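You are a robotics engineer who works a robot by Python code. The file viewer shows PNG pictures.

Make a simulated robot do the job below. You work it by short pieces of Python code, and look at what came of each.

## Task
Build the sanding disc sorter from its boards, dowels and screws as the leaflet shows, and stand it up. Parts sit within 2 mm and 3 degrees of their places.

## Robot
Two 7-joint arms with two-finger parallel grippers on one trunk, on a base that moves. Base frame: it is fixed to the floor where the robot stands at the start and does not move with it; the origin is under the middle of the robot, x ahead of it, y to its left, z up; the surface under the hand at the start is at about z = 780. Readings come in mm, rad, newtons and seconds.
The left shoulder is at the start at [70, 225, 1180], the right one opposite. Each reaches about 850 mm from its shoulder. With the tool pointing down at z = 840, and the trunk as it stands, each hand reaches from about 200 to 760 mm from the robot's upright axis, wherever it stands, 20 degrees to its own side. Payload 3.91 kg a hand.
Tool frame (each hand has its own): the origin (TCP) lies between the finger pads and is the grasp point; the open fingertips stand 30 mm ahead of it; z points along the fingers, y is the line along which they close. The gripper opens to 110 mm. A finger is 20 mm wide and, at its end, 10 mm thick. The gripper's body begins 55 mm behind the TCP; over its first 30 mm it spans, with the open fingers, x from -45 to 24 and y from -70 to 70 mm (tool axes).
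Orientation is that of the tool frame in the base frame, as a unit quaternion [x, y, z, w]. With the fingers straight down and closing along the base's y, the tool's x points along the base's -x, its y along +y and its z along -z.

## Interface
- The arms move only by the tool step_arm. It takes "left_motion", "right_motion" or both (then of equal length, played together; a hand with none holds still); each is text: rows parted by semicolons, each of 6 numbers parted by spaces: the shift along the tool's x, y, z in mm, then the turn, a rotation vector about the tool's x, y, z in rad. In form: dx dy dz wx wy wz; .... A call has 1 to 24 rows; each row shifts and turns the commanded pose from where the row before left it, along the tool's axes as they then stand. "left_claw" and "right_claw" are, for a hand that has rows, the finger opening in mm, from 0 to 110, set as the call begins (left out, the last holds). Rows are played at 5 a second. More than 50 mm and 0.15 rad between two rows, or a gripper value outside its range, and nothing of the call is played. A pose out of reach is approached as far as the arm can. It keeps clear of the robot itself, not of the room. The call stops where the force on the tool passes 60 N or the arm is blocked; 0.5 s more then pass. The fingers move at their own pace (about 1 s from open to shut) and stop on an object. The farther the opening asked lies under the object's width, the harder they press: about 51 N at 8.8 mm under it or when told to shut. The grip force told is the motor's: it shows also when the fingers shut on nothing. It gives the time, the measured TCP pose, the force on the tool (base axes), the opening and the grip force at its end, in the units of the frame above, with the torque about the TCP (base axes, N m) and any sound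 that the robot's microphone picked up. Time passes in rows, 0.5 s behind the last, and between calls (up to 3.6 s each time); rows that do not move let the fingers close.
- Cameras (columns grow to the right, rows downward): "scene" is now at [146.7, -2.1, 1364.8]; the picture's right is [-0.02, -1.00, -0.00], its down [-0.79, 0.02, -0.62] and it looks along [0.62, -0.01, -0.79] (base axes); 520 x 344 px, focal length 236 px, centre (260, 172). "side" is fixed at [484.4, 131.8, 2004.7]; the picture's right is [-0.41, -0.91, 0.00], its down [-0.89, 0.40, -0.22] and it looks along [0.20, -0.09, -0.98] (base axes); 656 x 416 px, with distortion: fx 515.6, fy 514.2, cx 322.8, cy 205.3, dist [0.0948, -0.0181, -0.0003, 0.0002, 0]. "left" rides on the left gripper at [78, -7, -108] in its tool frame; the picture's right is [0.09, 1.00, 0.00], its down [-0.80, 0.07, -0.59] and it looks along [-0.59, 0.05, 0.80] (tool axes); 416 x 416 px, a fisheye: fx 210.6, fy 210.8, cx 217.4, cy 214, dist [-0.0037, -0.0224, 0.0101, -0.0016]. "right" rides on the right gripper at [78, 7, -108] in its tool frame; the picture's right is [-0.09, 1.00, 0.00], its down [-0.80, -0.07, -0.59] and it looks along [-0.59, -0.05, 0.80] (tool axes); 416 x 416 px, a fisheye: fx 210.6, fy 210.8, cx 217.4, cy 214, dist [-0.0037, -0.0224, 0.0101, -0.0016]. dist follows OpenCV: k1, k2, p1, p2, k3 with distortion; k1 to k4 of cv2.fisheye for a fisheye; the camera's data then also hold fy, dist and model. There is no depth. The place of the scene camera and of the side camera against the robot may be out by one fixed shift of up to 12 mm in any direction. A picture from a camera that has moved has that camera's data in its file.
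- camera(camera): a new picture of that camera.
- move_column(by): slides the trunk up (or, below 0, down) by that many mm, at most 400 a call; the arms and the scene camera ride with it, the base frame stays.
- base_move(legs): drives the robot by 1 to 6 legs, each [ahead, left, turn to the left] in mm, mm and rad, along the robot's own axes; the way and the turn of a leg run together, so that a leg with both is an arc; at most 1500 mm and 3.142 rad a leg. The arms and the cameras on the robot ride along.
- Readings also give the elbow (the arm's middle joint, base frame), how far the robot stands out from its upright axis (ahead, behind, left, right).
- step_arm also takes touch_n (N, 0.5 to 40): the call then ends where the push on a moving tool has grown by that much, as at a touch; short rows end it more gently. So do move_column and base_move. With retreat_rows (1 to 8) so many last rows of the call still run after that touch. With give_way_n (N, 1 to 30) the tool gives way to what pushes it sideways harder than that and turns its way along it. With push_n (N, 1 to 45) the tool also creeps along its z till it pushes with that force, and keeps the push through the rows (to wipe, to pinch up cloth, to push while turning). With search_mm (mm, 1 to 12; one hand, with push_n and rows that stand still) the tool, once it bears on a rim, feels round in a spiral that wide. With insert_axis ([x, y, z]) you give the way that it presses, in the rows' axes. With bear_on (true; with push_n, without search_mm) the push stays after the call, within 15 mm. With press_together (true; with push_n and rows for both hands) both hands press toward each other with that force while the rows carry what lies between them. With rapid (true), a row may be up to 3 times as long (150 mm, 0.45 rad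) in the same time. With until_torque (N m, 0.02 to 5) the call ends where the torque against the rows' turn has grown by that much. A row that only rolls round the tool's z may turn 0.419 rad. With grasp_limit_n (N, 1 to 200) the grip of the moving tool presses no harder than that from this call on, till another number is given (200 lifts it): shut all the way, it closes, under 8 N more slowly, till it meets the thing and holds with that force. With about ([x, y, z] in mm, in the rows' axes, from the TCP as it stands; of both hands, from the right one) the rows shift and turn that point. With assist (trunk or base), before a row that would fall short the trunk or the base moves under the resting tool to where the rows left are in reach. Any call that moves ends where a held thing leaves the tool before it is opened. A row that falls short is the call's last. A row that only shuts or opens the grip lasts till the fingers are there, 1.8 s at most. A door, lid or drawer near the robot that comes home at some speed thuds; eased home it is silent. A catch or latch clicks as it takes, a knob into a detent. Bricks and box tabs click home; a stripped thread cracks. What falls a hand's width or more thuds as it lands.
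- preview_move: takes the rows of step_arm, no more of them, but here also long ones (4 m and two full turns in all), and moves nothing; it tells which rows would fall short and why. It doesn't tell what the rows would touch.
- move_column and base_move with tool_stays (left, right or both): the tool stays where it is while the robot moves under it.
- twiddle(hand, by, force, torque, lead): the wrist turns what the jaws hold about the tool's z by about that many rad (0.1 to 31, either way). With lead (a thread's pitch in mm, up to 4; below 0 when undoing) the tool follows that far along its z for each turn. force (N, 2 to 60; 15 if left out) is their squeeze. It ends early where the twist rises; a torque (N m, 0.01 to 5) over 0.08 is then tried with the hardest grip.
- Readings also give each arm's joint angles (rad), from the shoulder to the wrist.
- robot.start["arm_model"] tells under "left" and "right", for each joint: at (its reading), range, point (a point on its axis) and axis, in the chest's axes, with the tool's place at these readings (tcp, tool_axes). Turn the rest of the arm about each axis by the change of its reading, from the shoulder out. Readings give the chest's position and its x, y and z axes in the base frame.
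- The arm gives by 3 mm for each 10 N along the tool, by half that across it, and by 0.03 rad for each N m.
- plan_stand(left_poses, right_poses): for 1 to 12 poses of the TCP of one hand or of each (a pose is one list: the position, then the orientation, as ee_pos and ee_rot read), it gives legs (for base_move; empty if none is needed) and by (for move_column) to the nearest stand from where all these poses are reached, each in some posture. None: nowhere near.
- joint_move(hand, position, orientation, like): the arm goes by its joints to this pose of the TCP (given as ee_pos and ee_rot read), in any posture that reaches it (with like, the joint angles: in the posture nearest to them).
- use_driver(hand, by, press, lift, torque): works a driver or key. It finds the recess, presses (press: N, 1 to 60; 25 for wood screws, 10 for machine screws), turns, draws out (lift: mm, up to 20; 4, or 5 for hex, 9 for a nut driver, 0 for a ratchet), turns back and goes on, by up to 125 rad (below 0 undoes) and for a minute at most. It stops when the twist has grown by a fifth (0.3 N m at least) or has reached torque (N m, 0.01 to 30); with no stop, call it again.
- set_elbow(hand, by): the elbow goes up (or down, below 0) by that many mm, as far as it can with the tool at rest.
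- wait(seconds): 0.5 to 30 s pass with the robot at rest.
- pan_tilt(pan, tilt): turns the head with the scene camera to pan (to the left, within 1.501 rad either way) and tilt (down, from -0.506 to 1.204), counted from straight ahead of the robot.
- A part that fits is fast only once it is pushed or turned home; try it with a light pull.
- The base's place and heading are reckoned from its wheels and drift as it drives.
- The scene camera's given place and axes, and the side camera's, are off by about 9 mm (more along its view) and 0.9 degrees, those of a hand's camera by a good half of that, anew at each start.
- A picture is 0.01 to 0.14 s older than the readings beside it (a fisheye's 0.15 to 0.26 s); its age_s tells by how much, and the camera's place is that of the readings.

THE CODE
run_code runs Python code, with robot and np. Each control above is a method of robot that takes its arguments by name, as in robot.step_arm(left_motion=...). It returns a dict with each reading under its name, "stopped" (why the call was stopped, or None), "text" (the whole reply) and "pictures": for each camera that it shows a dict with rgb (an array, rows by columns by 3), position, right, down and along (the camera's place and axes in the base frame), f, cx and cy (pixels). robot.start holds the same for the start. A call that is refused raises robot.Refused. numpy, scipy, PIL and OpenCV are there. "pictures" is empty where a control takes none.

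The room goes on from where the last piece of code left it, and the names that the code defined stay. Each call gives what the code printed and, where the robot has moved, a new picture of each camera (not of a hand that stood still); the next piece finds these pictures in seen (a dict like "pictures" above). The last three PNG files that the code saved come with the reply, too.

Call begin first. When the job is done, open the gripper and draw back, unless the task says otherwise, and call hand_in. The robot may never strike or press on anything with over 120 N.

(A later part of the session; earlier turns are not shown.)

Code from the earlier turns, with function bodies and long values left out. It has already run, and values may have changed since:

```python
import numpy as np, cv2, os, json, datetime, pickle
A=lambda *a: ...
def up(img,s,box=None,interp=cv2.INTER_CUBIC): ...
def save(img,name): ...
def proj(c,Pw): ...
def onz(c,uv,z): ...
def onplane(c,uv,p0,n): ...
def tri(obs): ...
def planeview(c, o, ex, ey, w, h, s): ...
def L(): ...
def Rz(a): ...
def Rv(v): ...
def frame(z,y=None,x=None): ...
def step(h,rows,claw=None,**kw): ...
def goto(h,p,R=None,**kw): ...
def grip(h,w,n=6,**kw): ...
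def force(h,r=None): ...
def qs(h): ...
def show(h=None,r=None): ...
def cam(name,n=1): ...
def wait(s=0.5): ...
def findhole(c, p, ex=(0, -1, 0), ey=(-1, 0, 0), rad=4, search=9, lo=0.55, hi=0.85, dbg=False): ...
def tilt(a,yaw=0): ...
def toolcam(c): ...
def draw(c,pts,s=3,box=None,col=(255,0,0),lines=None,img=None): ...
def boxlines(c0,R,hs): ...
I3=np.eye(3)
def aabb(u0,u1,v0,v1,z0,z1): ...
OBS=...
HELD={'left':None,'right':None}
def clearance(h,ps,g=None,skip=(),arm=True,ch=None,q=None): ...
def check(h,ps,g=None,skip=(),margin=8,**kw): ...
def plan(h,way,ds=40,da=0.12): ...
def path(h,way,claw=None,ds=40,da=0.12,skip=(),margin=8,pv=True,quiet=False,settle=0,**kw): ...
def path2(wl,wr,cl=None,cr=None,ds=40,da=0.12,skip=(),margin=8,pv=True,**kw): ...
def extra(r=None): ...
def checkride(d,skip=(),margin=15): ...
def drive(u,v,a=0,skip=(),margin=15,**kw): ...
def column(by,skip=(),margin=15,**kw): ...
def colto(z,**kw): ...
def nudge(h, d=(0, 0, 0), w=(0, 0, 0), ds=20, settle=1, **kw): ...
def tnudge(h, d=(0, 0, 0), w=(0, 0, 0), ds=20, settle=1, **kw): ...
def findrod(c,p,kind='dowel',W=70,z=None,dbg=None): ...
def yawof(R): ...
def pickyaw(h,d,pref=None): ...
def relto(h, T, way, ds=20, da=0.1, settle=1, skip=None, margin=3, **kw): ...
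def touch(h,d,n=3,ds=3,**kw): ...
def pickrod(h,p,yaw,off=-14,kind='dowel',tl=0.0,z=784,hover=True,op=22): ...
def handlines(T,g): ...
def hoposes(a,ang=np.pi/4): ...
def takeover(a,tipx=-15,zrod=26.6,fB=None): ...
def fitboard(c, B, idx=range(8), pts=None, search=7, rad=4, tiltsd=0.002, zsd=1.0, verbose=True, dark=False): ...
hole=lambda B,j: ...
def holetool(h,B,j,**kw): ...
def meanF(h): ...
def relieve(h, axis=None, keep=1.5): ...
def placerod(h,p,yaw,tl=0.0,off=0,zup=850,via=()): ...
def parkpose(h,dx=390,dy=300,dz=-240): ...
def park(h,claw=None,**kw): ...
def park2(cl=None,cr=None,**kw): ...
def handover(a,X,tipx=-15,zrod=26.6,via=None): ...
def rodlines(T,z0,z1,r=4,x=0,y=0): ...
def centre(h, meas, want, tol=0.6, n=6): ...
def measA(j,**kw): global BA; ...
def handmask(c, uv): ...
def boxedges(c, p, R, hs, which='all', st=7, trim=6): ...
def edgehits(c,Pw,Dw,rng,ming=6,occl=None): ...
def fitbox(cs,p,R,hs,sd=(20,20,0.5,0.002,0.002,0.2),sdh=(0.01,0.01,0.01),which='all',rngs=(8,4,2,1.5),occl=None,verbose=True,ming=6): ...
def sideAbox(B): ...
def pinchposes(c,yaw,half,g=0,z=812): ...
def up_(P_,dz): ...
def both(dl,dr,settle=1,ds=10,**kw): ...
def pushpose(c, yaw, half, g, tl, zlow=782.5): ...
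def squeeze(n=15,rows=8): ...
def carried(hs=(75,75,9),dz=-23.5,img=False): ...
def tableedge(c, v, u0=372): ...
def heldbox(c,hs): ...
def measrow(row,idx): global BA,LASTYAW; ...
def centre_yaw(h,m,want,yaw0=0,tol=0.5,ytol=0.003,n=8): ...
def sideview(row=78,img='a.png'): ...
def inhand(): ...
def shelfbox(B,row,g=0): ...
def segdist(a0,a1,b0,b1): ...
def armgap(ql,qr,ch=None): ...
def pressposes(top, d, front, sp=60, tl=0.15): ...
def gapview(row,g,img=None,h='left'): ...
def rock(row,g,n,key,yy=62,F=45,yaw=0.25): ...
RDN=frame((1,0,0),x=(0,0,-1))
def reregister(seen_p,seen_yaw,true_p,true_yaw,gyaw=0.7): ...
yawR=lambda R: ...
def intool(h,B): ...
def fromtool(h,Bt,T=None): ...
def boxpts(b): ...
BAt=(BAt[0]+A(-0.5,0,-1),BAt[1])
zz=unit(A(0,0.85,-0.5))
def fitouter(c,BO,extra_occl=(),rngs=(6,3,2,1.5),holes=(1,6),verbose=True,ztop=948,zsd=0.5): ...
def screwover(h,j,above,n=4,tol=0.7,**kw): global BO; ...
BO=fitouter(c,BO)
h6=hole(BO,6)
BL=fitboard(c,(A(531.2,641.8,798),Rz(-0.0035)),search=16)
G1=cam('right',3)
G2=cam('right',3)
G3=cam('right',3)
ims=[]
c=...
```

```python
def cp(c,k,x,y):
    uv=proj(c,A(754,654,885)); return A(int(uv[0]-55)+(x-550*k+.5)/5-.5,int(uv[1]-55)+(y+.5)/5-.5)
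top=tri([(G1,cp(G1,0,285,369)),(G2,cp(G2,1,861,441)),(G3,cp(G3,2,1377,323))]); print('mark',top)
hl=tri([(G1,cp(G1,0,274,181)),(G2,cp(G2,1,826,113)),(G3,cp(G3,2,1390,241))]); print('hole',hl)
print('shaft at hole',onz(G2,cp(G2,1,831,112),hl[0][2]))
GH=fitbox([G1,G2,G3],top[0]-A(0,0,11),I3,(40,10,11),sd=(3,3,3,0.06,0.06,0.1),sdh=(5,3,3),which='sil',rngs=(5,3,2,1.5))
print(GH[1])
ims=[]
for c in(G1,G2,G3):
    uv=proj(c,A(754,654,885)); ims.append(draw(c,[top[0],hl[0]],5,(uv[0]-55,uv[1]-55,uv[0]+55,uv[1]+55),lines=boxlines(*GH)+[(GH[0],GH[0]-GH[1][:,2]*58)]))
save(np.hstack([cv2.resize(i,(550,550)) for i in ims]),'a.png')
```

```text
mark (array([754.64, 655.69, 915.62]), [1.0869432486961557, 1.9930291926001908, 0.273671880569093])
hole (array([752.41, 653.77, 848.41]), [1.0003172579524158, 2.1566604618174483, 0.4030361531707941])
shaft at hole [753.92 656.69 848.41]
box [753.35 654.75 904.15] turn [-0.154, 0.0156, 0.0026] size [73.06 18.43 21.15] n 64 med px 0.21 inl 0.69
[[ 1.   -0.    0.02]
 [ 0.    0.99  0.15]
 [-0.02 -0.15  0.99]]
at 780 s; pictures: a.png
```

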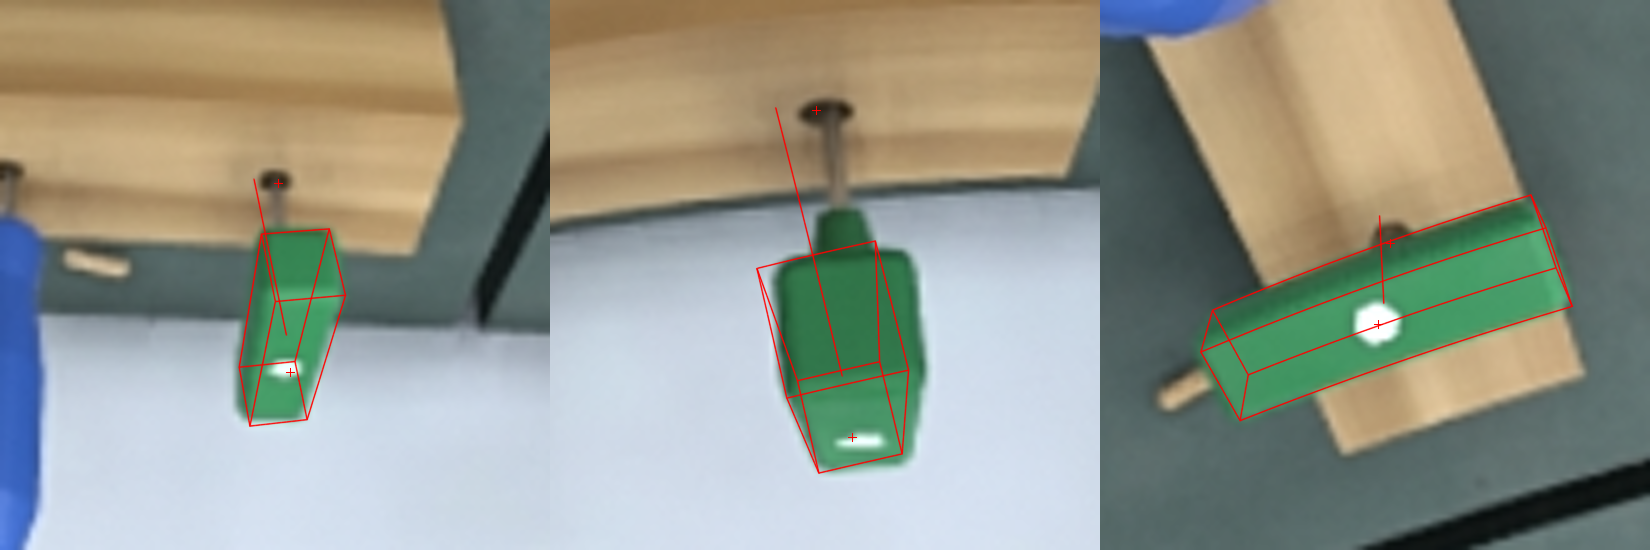

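```python
def findmark(c,p,R=I3,W=26):
    s=10; im=planeview(c,p,R[:,0],R[:,1],W,W,s).astype(np.float32)
    w=np.clip((im[...,0]-110)/100,0,1); n=w.shape[0]; yy,xx=np.mgrid[:n,:n]/s-W/2
    gm=(im[...,1]>im[...,0]*1.3).astype(np.uint8); lab=cv2.connectedComponents((1-gm).astype(np.uint8))[1]
    ks=[k for k in range(1,lab.max()+1) if not(np.any(lab[0]==k)|np.any(lab[-1]==k)|np.any(lab[:,0]==k)|np.any(lab[:,-1]==k))]
    k=max(ks,key=lambda k:(lab==k).sum()); m=cv2.dilate((lab==k).astype(np.uint8),np.ones((7,7),np.uint8))>0; w=w*m
    return A(p)+R[:,0]*(w*xx).sum()/w.sum()+R[:,1]*(w*yy).sum()/w.sum(), np.sqrt(w.sum())/s
GTOP=A(754.6,655.3,915.4); GHOLE=A(752.4,653.6,848)
RG=Rv([-0.016,0.0,0])@tilt(0,np.pi/2)
goto('right',GTOP-RG[:,2]*45,RG,claw=104,settle=2,skip=('fing-green',),margin=5)
def measmark():
    c=cam('right',2); q,sz=findmark(c,GTOP); T=c['T']; return T[1].T@(q-T[0]),T[1].T@-RG[:,2]
print(measmark())
r=tnudge('right',(0,0,35),ds=8,settle=2,touch_n=4); print(measmark())
c=cam('right',2); save(draw(c,[GTOP],5,(110,130,340,270)),'a.png'); show('right')
```

```text
(array([-0.09,  0.4 , 45.18]), array([-0., -0., -1.]))
(array([-0.15,  0.89, 10.24]), array([-0., -0., -1.]))
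right p [755.32 656.56 925.8 ] z [0.005, -0.012, -1.0] y [-1.0, 0.005, -0.006] F [-0.9 -0.2 -0.1] M [-0.02 -0.05  0.02] gap 103.8 0.0 q [ 1.7   0.41 -2.23  1.07 -1.08  0.38  0.98]
at 783 s; pictures: scene, right, left, side, a.png
```

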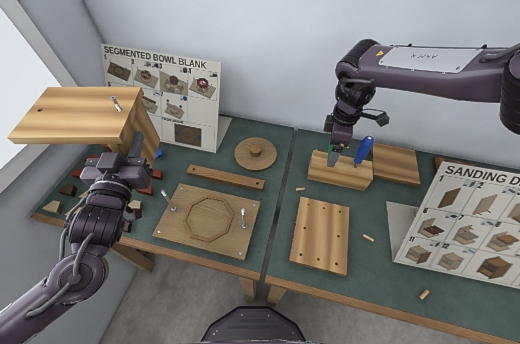

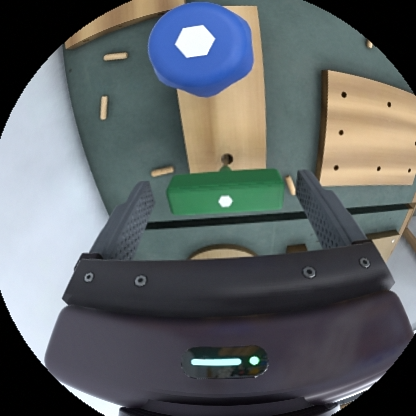

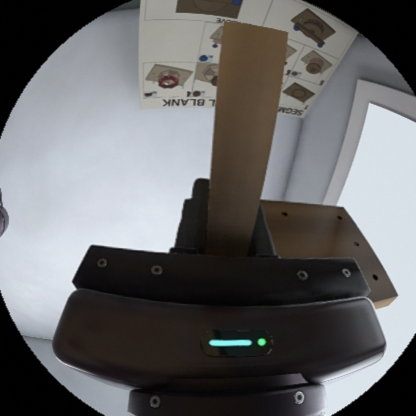

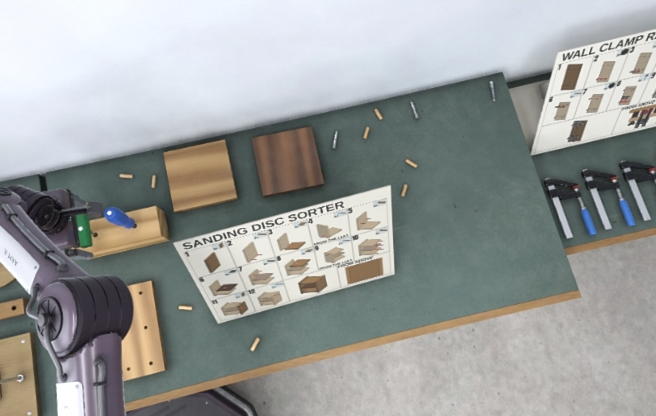

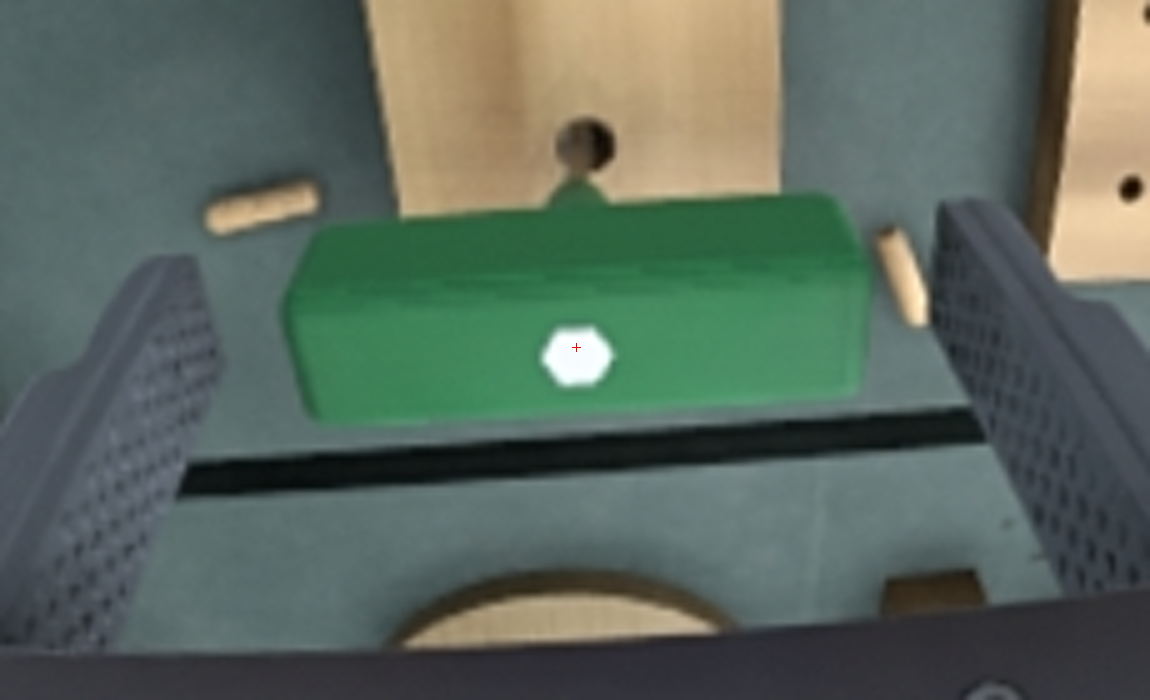

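```python
r=tnudge('right',(0,0.5,26),ds=6,settle=2,touch_n=4); print(measmark())
grip('right',0,n=7); show('right')
KEYGRIP=cam('right')['T']; print(measmark())
r=nudge('right',(0,0,100),ds=6,touch_n=8); show('right')
t=toolcam(cam('right',3)); save(draw(t,[A(0,0,-16),A(0,0,100),A(0,0,110),A(0,0,120)],6,(130,110,320,270)),'a.png')
```

```text
(array([ -1.64,  -0.41, -13.95]), array([-0., -0., -1.]))
right p [753.13 655.29 899.8 ] z [0.0, -0.018, -1.0] y [-1.0, 0.005, -0.001] F [ 0.3 -0.4 -0.2] M [-0.02 -0.01 -0.01] gap 75.2 50.9 q [ 1.61  0.4  -2.16  1.   -1.1   0.32  0.93]
(array([ -0.19,  -0.11, -15.64]), array([ 0.,  0., -1.]))
right p [ 753.37  654.12 1001.4 ] z [0.0, -0.018, -1.0] y [-1.0, 0.005, -0.001] F [-0.4 -0.3 -0.9] M [ 0.01 -0.03  0.02] gap 75.2 51.0 q [ 1.8   0.46 -2.1   1.11 -1.28  0.36  0.91]
at 792 s; pictures: scene, right, left, side, a.png
```

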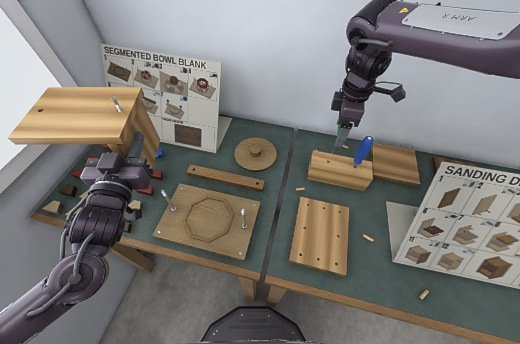

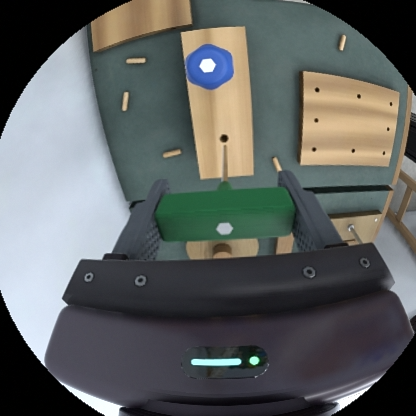

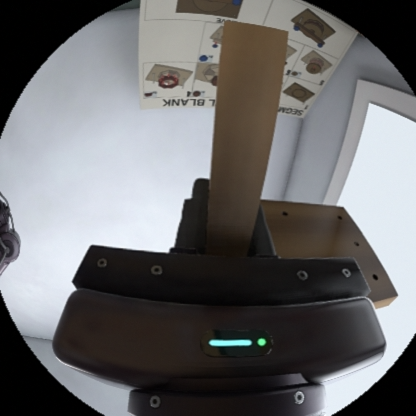

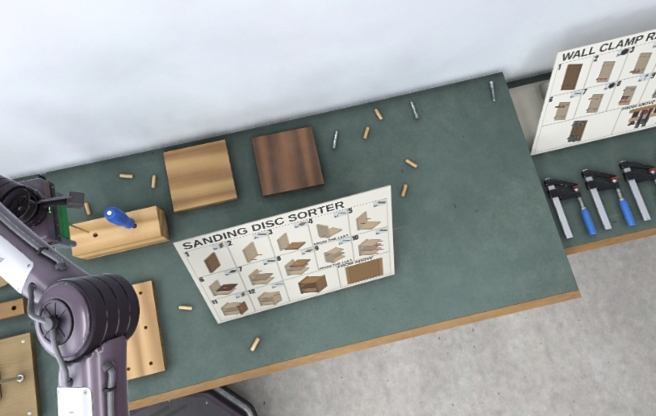

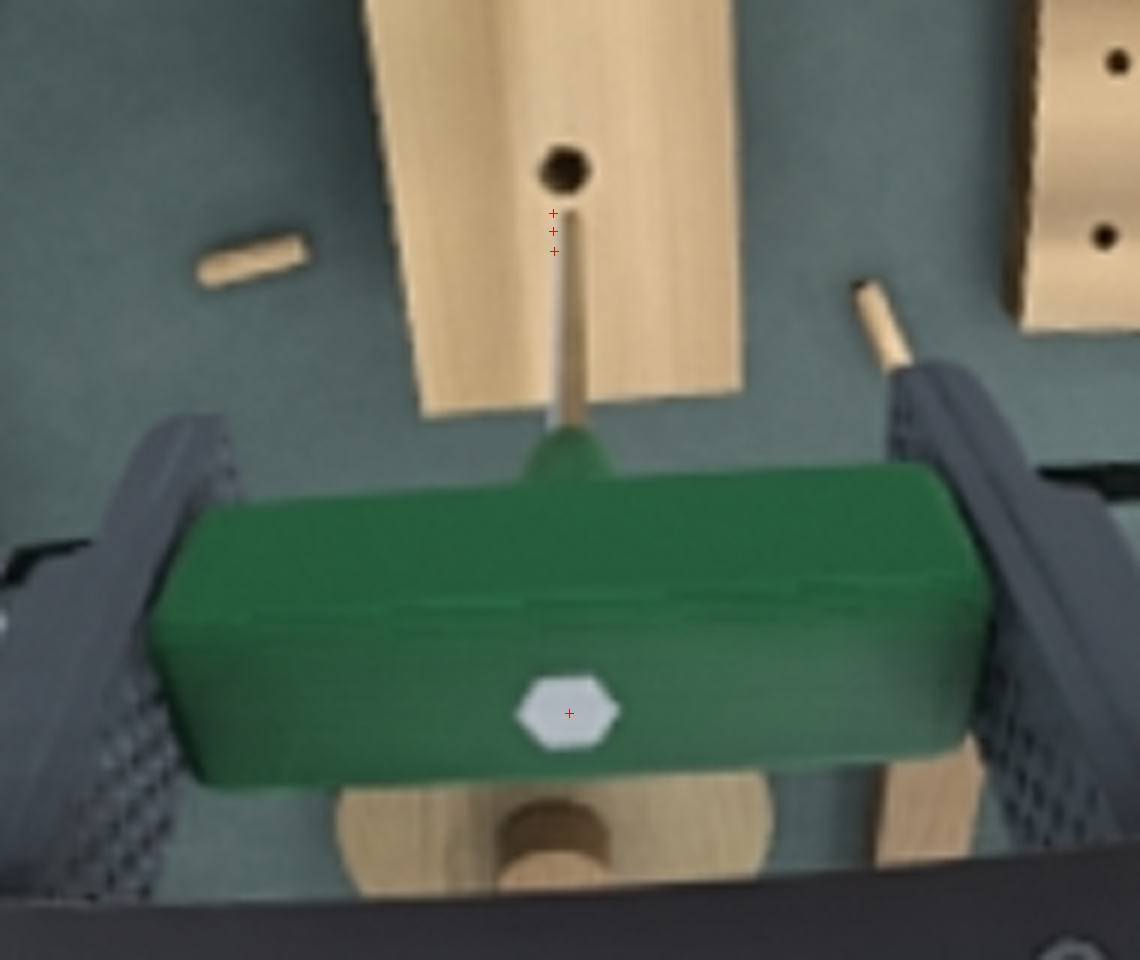

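```python
OBS_green=OBS.pop('green')
HELD['right']=np.array([[0,0,z] for z in range(30,126,10)],float)
def keytip(c,L0,dbg=None):
    # shaft in the plane x=0 of the tool, seen against wood or green
    t=toolcam(c); s=10; im=planeview(t,A(0,0,85),A(0,1,0),A(0,0,1),24,110,s); return im
path('right',[(A(700,660,1030),None),(A(560,520,1010),tilt(0,np.pi/2))],settle=1)
goto('right',A(470,530,915),None,skip=('held-table',),settle=2)
c0=cam('right',3); ok=touch('right',(0,0,-25),2.5,ds=1.5); wait(); zt=cam('right')['T'][0][2]; print(ok,zt-780,force('right'))
nudge('right',(0,0,20)); 
t=toolcam(c0); im=planeview(t,A(0,0,85),A(0,1,0),A(0,0,1),30,110,9)
for z in range(40,141,10): cv2.drawMarker(im,(135,int((z-30)*9)),(255,0,0),cv2.MARKER_CROSS,9,1); cv2.putText(im,str(z),(5,int((z-30)*9)),0,0.5,(255,255,0),1)
save(im,'a.png')
```

```text
True 114.77252789578995 [ 1.02 -0.5  -0.2 ]
at 802 s; pictures: scene, right, left, side, a.png
```

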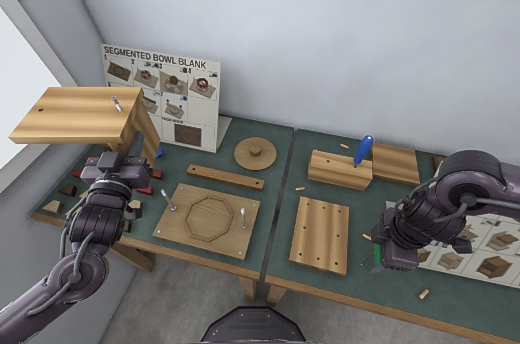

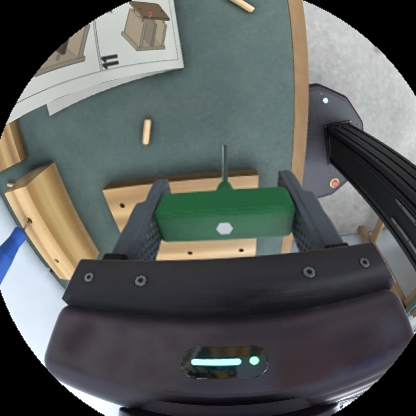

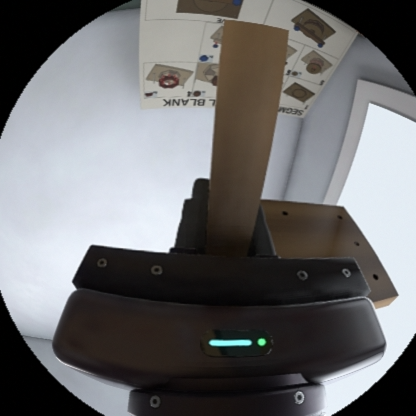

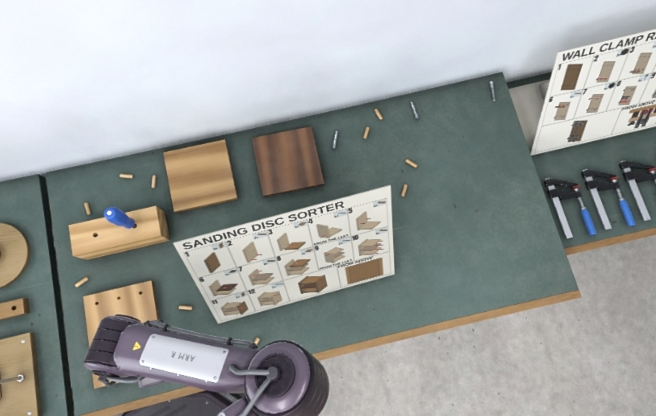

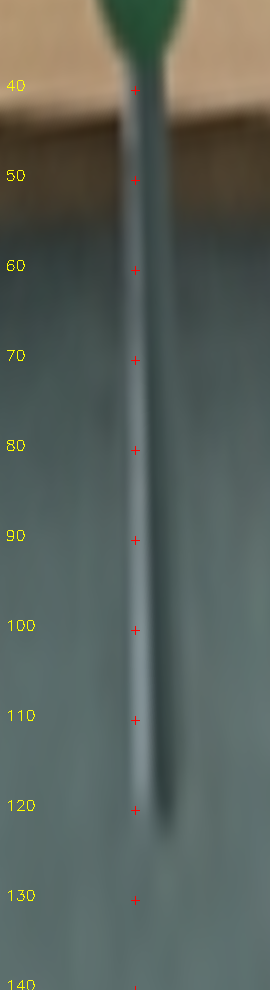

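```python
KT=A(0,1.9,114.8)
RK=tilt(0,np.pi/2)
path('right',[(A(520,560,1010),None),(A(700,650,1020),RK),(GHOLE-RK@KT+A(0,0,25),RK)],settle=2,skip=('held-block',))
def measblock():
    c=cam('right',2); f=findhole(c,GHOLE,rad=4.8,search=9); T=c['T']; return T[1].T@(f['p']-T[0]),T[1].T@A(0,0,1)
e=centre('right',measblock,KT+A(0,0,18))
r=tnudge('right',(0,0,88),ds=4,settle=0,touch_n=4); show('right')
```

```text
centred 1 [  0.03   1.49 131.84] [-0.005, 0.002, -1.0]
right p [753.43 654.84 960.4 ] z [-0.004, 0.001, -1.0] y [-1.0, -0.001, 0.004] F [-0.2 -0.5 -0.3] M [-0.01 -0.04  0.02] gap 75.2 51.3 q [ 1.75  0.46 -2.15  1.11 -1.18  0.36  0.93]
STOPPED stopped in row 7 (right hand): the force on the tool changed by as much as was asked; the commanded pose now lies on the row's line, as far along as the tool got
at 808 s; pictures: scene, right, left, side
```

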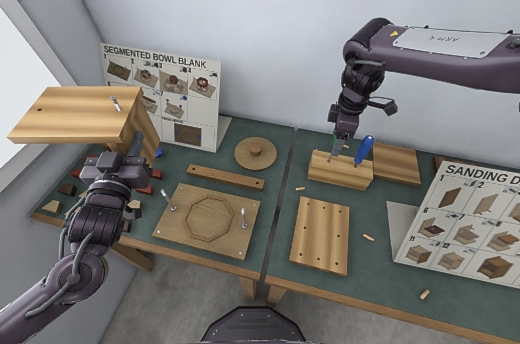

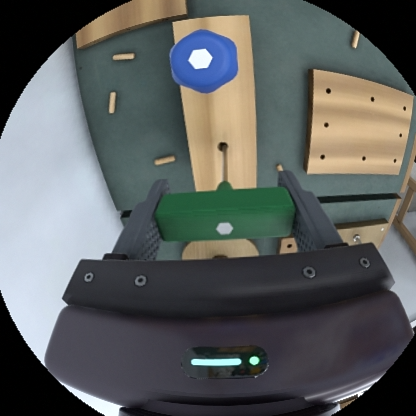

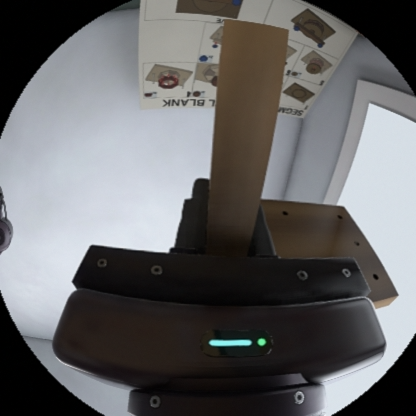

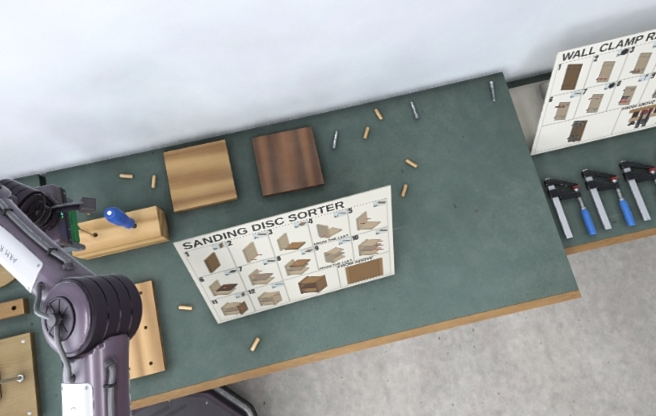

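```python
c=cam('right',3); t=toolcam(c); save(draw(t,[KT],14,(200,125,250,175)),'a.png')
r=step('right',[np.zeros(6)]*4,push_n=4,search_mm=3); extra(); show('right')
```

```text
>> the right tool went since the first touch: [1.0, 0.4, -56.4]
right p [754.19 655.61 900.5 ] z [-0.008, -0.004, -1.0] y [-1.0, -0.0, 0.008] F [0.8 0.1 6. ] M [-0.05  0.03  0.03] gap 75.2 50.7 q [ 1.61  0.41 -2.15  1.   -1.1   0.34  0.91]
at 818 s; pictures: scene, right, left, side, a.png
```

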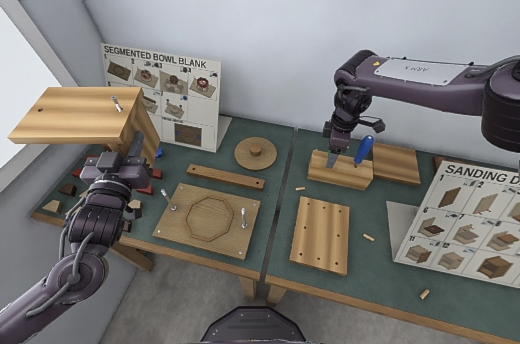

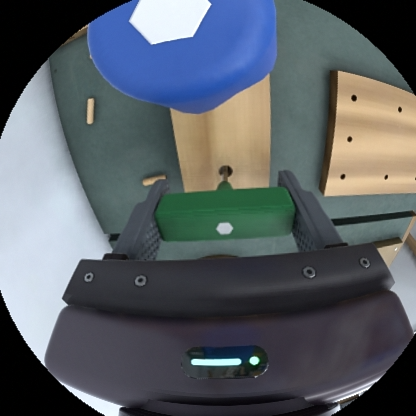

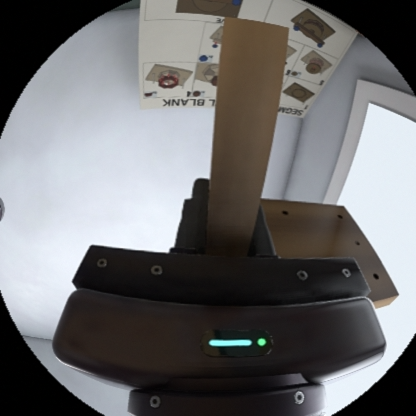

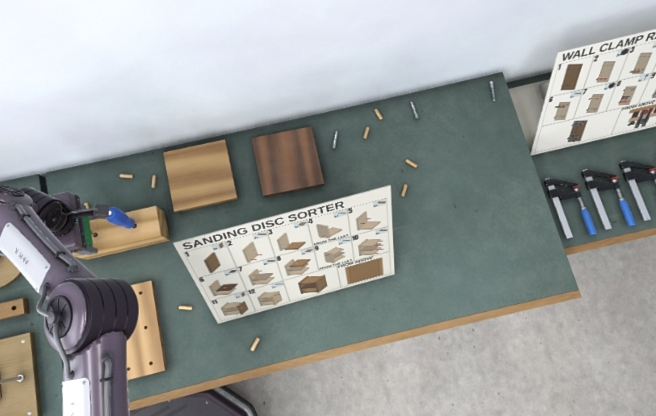

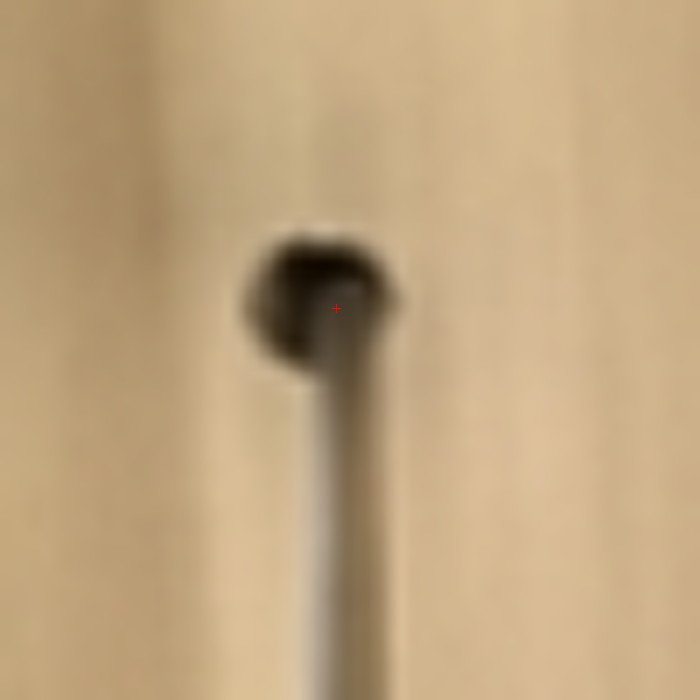

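```python
relieve('right'); grip('right',98,n=6); wait(1)
def keylean(img='a.png'):
    c=cam('right',3); t=toolcam(c); T=c['T']
    zt=(GTOP-T[0])@T[1][:,2]; m,sz=findmark(t,A(0,0,zt))
    # cone under the handle and shaft, in the plane x=m.x
    im=planeview(t,A(m[0],0,zt+52),A(0,1,0),A(0,0,1),30,40,14)
    for z in range(0,41,5): cv2.drawMarker(im,(210,z*14),(255,0,0),cv2.MARKER_CROSS,9,1)
    hb=fitbox([t],m+A(0,0,10),I3,(9.6,37.5,10),sd=(1,1,1,0.03,0.005,0.05),sdh=(0.5,0.3,0.5),which=lambda k,s,cr:k==1 and not cr,rngs=(4,2,1.5))
    print('mark',m,sz); save(im,img); return m,hb,c
m,hb,c=keylean()
```

```text
box [ 1.81 -1.77 -6.03] turn [-0.0372, 0.0001, -0.0035] size [19.92 75.   20.31] n 19 med px 0.18 inl 1.0
mark [ -0.06  -1.77 -16.09] 6.755398
at 822 s; pictures: scene, right, left, side, a.png
```

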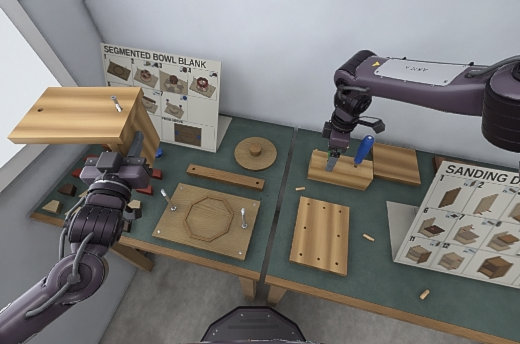

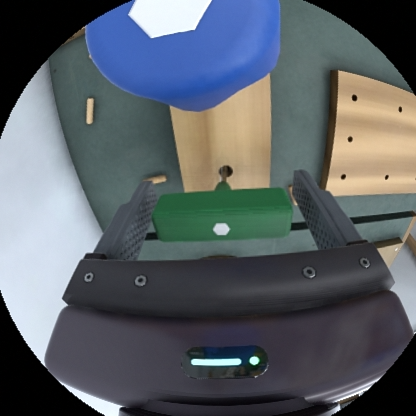

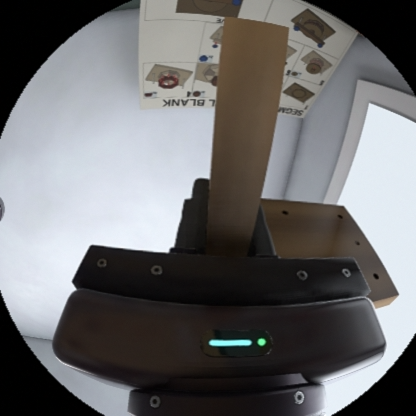

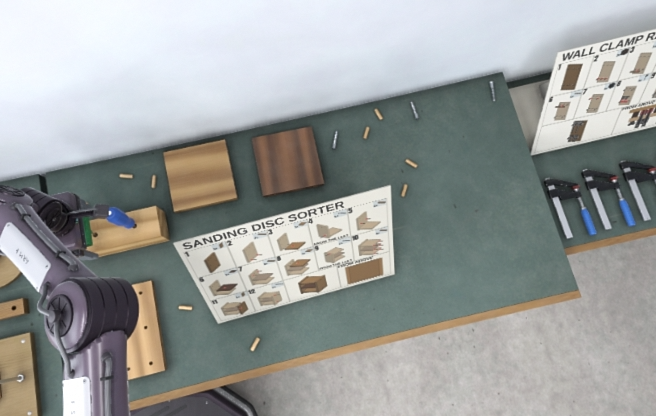

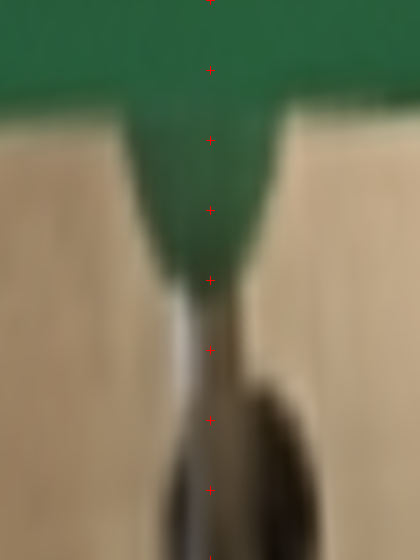

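```python
w=A(-0.016,0,0); tnudge('right',-np.cross(w,A(0,0,-16)),w,settle=2)
grip('right',0,n=7); show('right')
KEYGRIP=cam('right')['T']
r=tnudge('right',(0,0,-100),ds=6,touch_n=8); show('right')
goto('right',A(600,540,1010),tilt(0,np.pi/2),settle=2)
def keyview(img='a.png'):
    t=toolcam(cam('right',3)); im=planeview(t,A(0,0,85),A(0,1,0),A(0,0,1),30,110,9)
    for z in range(40,141,10): cv2.drawMarker(im,(135,int((z-30)*9)),(255,0,0),cv2.MARKER_CROSS,9,1); cv2.putText(im,str(z),(5,int((z-30)*9)),0,0.5,(255,255,0),1)
    print('mark',findmark(t,A(0,0,-15.7))); save(im,img)
keyview()
```

```text
right p [753.05 656.19 898.9 ] z [-0.027, -0.004, -1.0] y [-1.0, -0.002, 0.027] F [ 0.4 -0.6  0. ] M [ 0.05 -0.03  0.01] gap 75.2 51.1 q [ 1.61  0.39 -2.16  0.98 -1.12  0.36  0.9 ]
right p [ 756.08  656.31 1000.1 ] z [-0.027, -0.004, -1.0] y [-1.0, -0.002, 0.027] F [ 0.3  0.4 -0.6] M [ 0.04 -0.    0.01] gap 75.2 50.3 q [ 1.79  0.44 -2.1   1.06 -1.3   0.4   0.87]
mark (array([ -0.8 ,   0.29, -15.7 ]), np.float32(5.5211864))
at 831 s; pictures: scene, right, left, side, a.png
```

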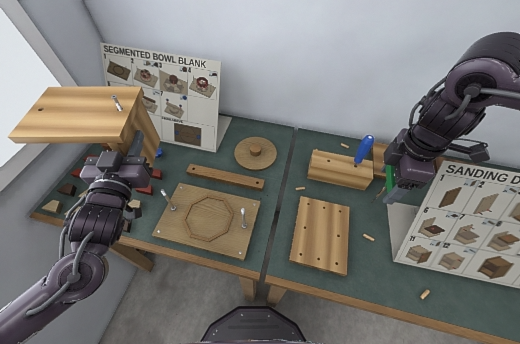

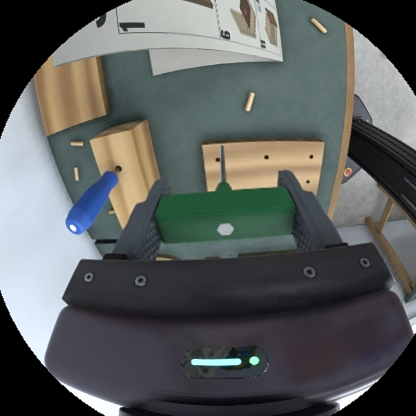

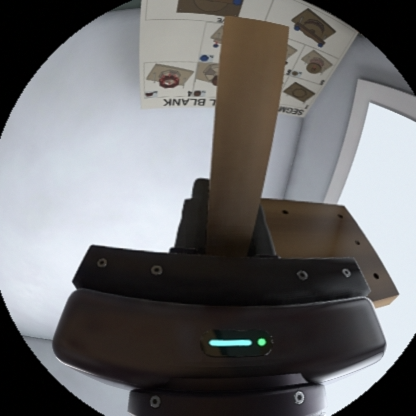

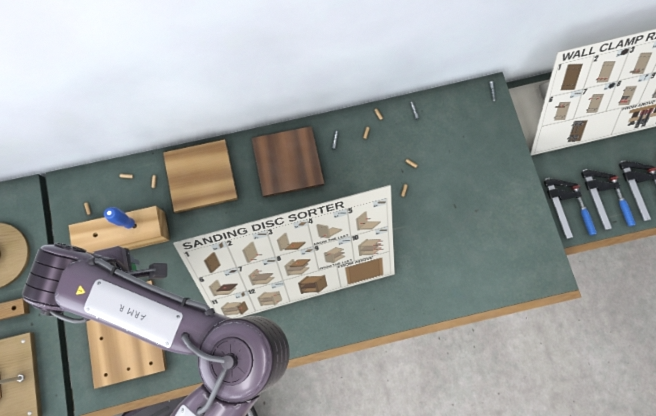

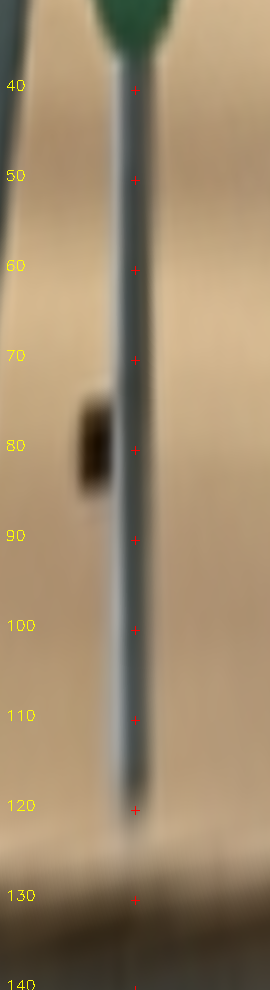

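```python
KT=A(-0.1,-0.6,114.3)
goto('right',A(560,520,1090),None)
colto(1320)
drive(-130,740,0.25); drive(-130,740,0); show()
drive(-130,-200,0); drive(-70,-200,0)
path('left',[(A(430,-120,1000),RDN),(A(436,-200,900),RDN)],ds=20,settle=1)
c=cam('left',2); print(tableedge(c,np.arange(-260,-140,20)))
show()
```

```text
left p [ 357.7  1002.37 1097.4 ] z [1.0, 0.01, -0.003] y [-0.01, 1.0, -0.0] F [-0.5 -0.1 -6.6] M [-0.31  0.21 -0.01] gap 17.7 51.0 q [-0.44  0.83 -0.33  2.26  0.67 -0.27  0.46]
right p [ 251.75  414.21 1131.3 ] z [-0.001, 0.001, -1.0] y [-0.968, 0.251, 0.002] F [ 1.2 -1.3 -1.5] M [-0.02  0.03 -0.01] gap 75.2 51.2 q [ 2.57  1.19 -2.44  2.16 -1.47  0.31  1.08]
base [-131.615, 736.415, 0.003] chest z 1319.9 t 838.0
[]
left p [ 436.7  -200.82  900.2 ] z [1.0, -0.002, -0.001] y [0.002, 1.0, -0.002] F [-0.1  0.1 -7.4] M [-0.3   0.21 -0.02] gap 17.7 51.0 q [-0.08 -0.05 -0.81  1.31  0.83  0.26  0.15]
right p [ 316.15 -518.77 1131.4 ] z [0.0, 0.003, -1.0] y [-0.97, 0.244, 0.001] F [ 0.   0.  -0.2] M [ 0.01  0.   -0.02] gap 75.2 50.6 q [ 2.57  1.19 -2.44  2.16 -1.47  0.32  1.09]
base [-65.837, -197.817, 0.006] chest z 1318.6 t 851.1
at 851 s; pictures: scene, right, left, side
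```

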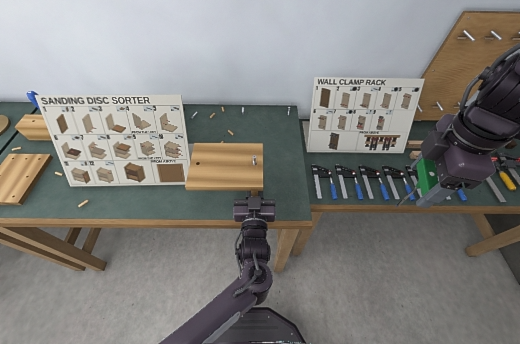

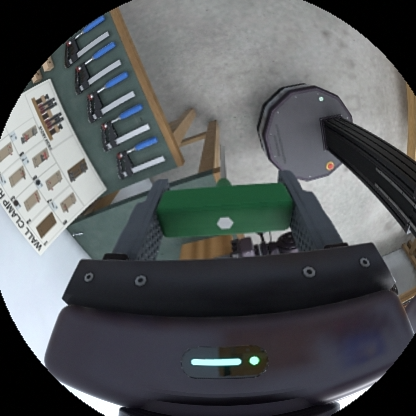

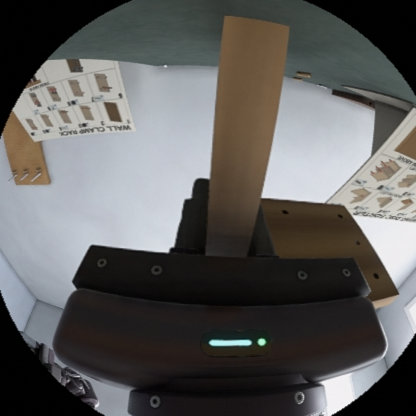

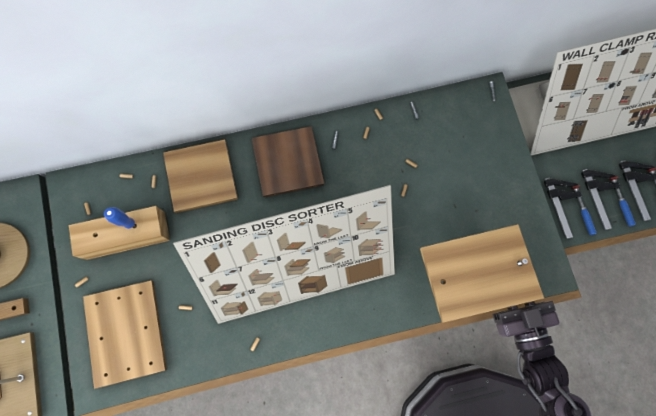

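```python
t=toolcam(cam('left',2))
Sh=fitbox([t],*shelfbox(BAt,78),sd=(0.5,4,6,0.05,0.02,0.02),rngs=(12,8,4,2,1.5)); print(shelfbox(BAt,78)[0])
goto('right',A(440,-330,1110),tilt(0,np.pi/2),settle=2)
keyview()
t=toolcam(cam('right',3)); save(draw(t,[A(0,0,-16),KT],6,(130,110,320,270)),'b.png')
```

```text
box [24.49  0.22 28.8 ] turn [-0.0036, -0.0037, -0.0006] size [ 18. 150. 150.] n 52 med px 0.1 inl 1.0
[21.6   0.   29.08]
mark (array([  3.45,   0.42, -15.7 ]), np.float32(5.1173043))
at 854 s; pictures: scene, right, left, side, a.png, b.png
```

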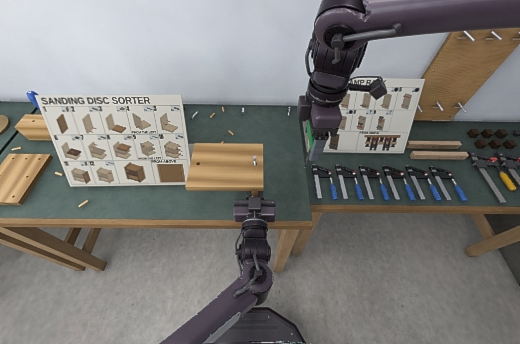

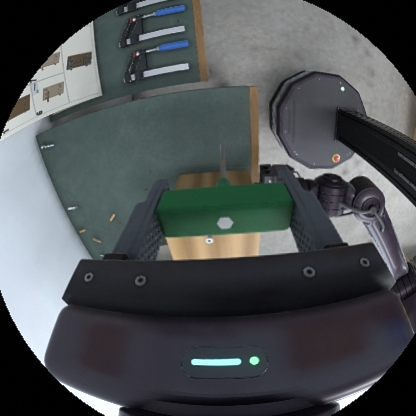

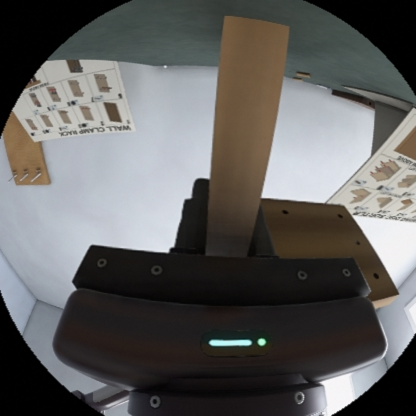

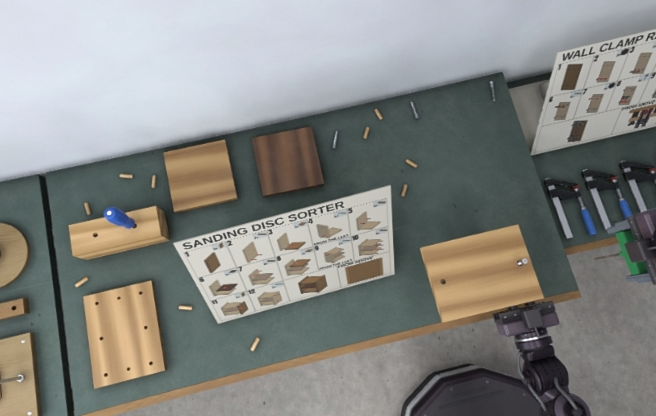

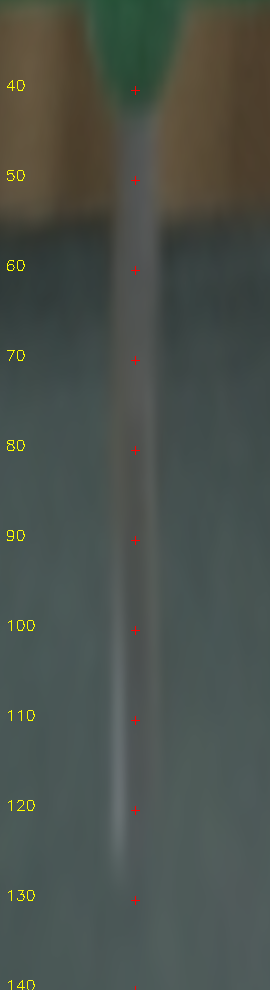

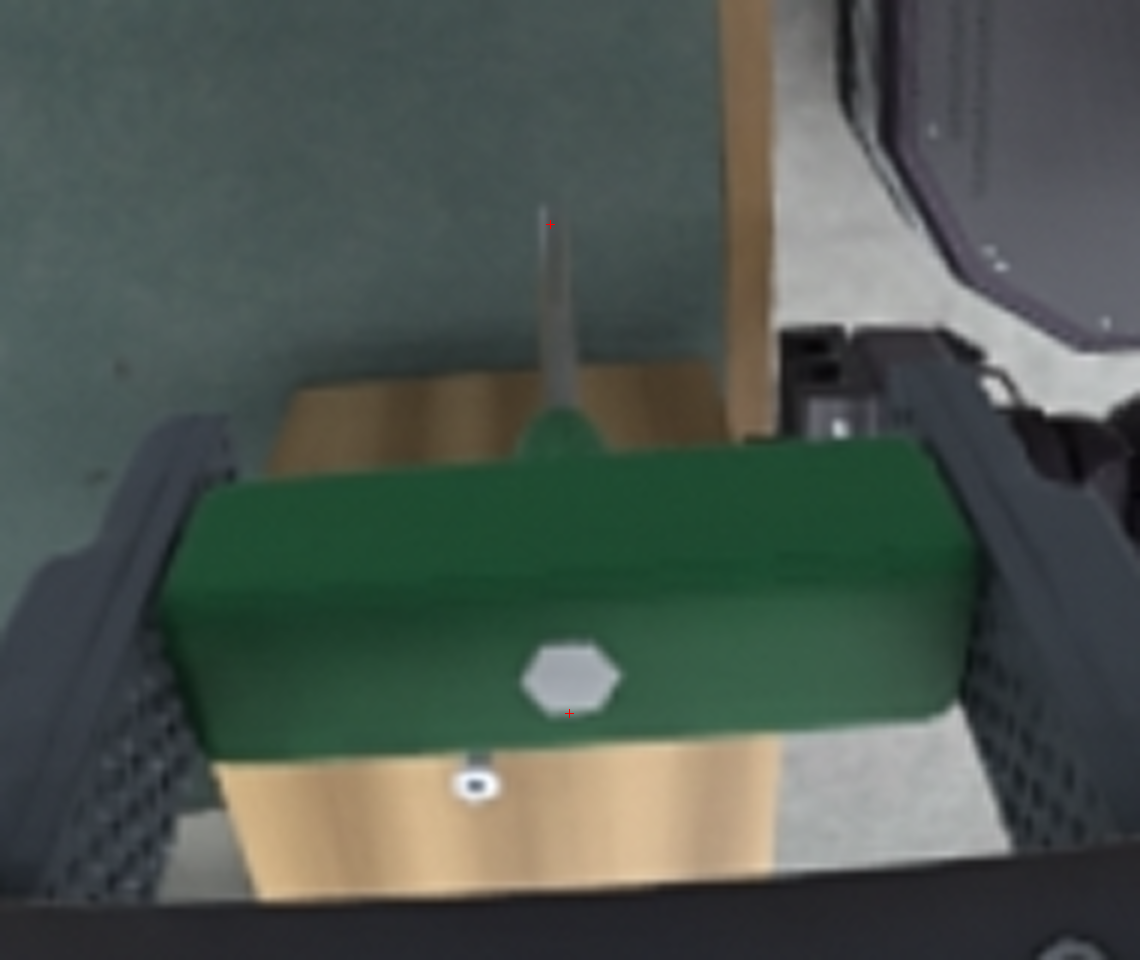

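```python
BAt=(BAt[0]+A(2.9,0.2,-0.3),BAt[1])
goto('left',A(436,-200,888),RDN,ds=15,skip=('held-table',),settle=1)
ok=touch('left',(0,0,-14),6,ds=1.5); nudge('left',(0,0,-1)); wait(); show('left')
BF=fromtool('left',BAt); OBS['sideA']=sideAbox(BF); OBS['sh1']=shelfbox(BF,78,0)
BO=(BF[0]-BF[1][:,2]*18,BF[1]@Rv([np.pi,0,0])); print(hole(BO,6))
def markz():
    t=toolcam(cam('right',2)); m,_=findmark(t,A(0,0,-13),W=34); uv=proj(t,m); q=onplane(t,uv,A(-0.3,0,0),A(1,0,0)); return q
print(L()['t'],markz()); wait(5); print(L()['t'],markz())
```

```text
left p [ 436.65 -200.12  880.1 ] z [1.0, 0.008, 0.007] y [-0.008, 1.0, 0.001] F [-0.6 -0.6  2.8] M [-0.27  0.41 -0.04] gap 17.7 51.1 q [-0.07 -0.1  -0.79  1.19  0.84  0.34  0.19]
[ 464.95 -199.75  948.8 ]
858.1 [ -0.3    0.27 -11.14]
863.1 [ -0.3    0.27 -11.15]
at 863 s; pictures: scene, left, side
```

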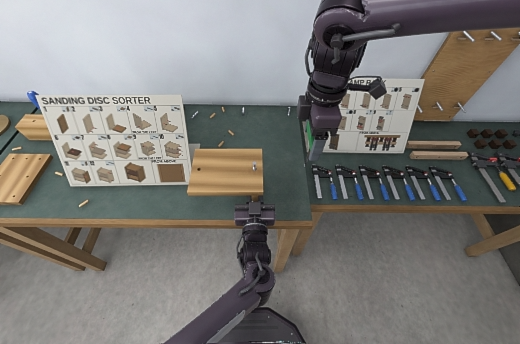

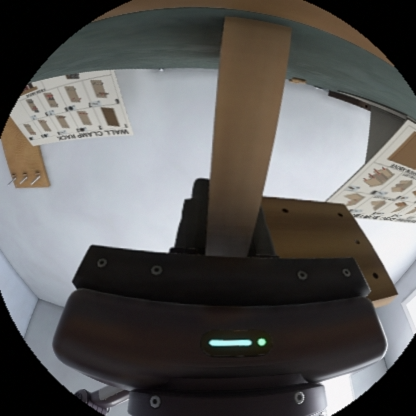

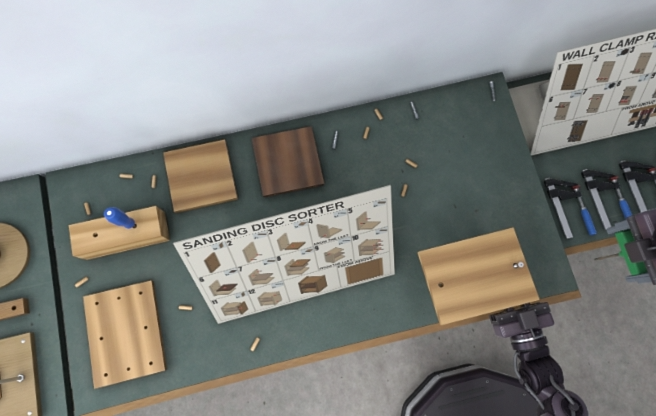

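```python
KT=A(0.3,-0.4,118.9)
def findhead(c,p,W=26):
    s=12; im=planeview(c,p,A(1,0,0),A(0,1,0),W,W,s).astype(np.float32)
    sc=(im[...,2]+5)/(im[...,0]+5); g=im.mean(-1); n=sc.shape[0]
    k=int(7*s); ky,kx=np.mgrid[-k:k+1,-k:k+1]; kr=np.hypot(kx,ky)/s
    ring=(kr>2.6)&(kr<4.6); out=(kr>5.4)&(kr<6.8); K=(ring/ring.sum()-out/out.sum()).astype(np.float32)
    m=np.clip((sc-0.7)/0.25,0,1); r=cv2.filter2D(m,-1,K,borderType=cv2.BORDER_REPLICATE); j,i=np.unravel_index(r.argmax(),r.shape)
    q=A(p)+A(i/s-W/2,j/s-W/2,0); im=im.clip(0,255).astype(np.uint8); cv2.circle(im,(i,j),5*s,(255,0,0),1)
    return q,float(r.max()),im
RK=tilt(0,np.pi/2); HEAD=hole(BO,6); HEAD[2]=977
goto('right',HEAD-RK@KT+A(0,0,20),RK,settle=2)
c=cam('right',2); BO=fitouter(c,BO,extra_occl=[(c['T'][0]+c['T'][1]@A(0,0,-1),c['T'][1],A(12,40,12))]); HEAD=hole(BO,6)+A(0,0,29)
def meashead():
    global HEAD,HIM
    c=cam('right',2); q,sc,HIM=findhead(c,HEAD); T=c['T']; print('   head',q,round(sc,2)); return T[1].T@(q-T[0]),T[1].T@A(0,0,1)
print(HEAD); e=centre('right',meashead,KT+A(0,0,18),tol=0.8); save(HIM,'b.png')
tnudge('right',(0,0,11),settle=2)
t=toolcam(cam('right',3)); save(draw(t,[KT,KT+A(0,0,7)],14,(200,120,250,170)),'a.png'); show()
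```

```text
box [ 465.83 -119.96  949.63] turn [0.0, 0.181, -0.0022] size [200. 150.  18.] n 63 med px 0.15 inl 0.86
[ 466.28 -198.3   973.39]
   head [ 465.95 -197.97  973.39] 0.6
   head [ 464.45 -196.8   973.39] 0.52
   head [ 464.37 -196.64  973.39] 0.54
   head [ 463.78 -196.72  973.39] 0.57
centred 3 [ -0.32  -0.09 136.88] [-0.002, 0.0, -1.0]
left p [ 434.8  -198.05  879.9 ] z [1.0, 0.009, 0.024] y [-0.009, 1.0, 0.004] F [ 0.5  2.5 -0.3] M [-0.17 -0.51  0.21] gap 17.7 50.8 q [-0.06 -0.1  -0.79  1.18  0.85  0.36  0.19]
right p [ 463.19 -197.1  1098.6 ] z [-0.0, 0.003, -1.0] y [-1.0, -0.001, 0.0] F [-0.7 -0.5 -1.5] M [ 0.03 -0.03 -0.02] gap 75.2 50.5 q [ 2.02  0.06 -2.11  1.36 -1.16  0.54  1.3 ]
base [-65.837, -197.817, 0.006] chest z 1320.1 t 868.5
at 869 s; pictures: scene, right, side, b.png, a.png
```

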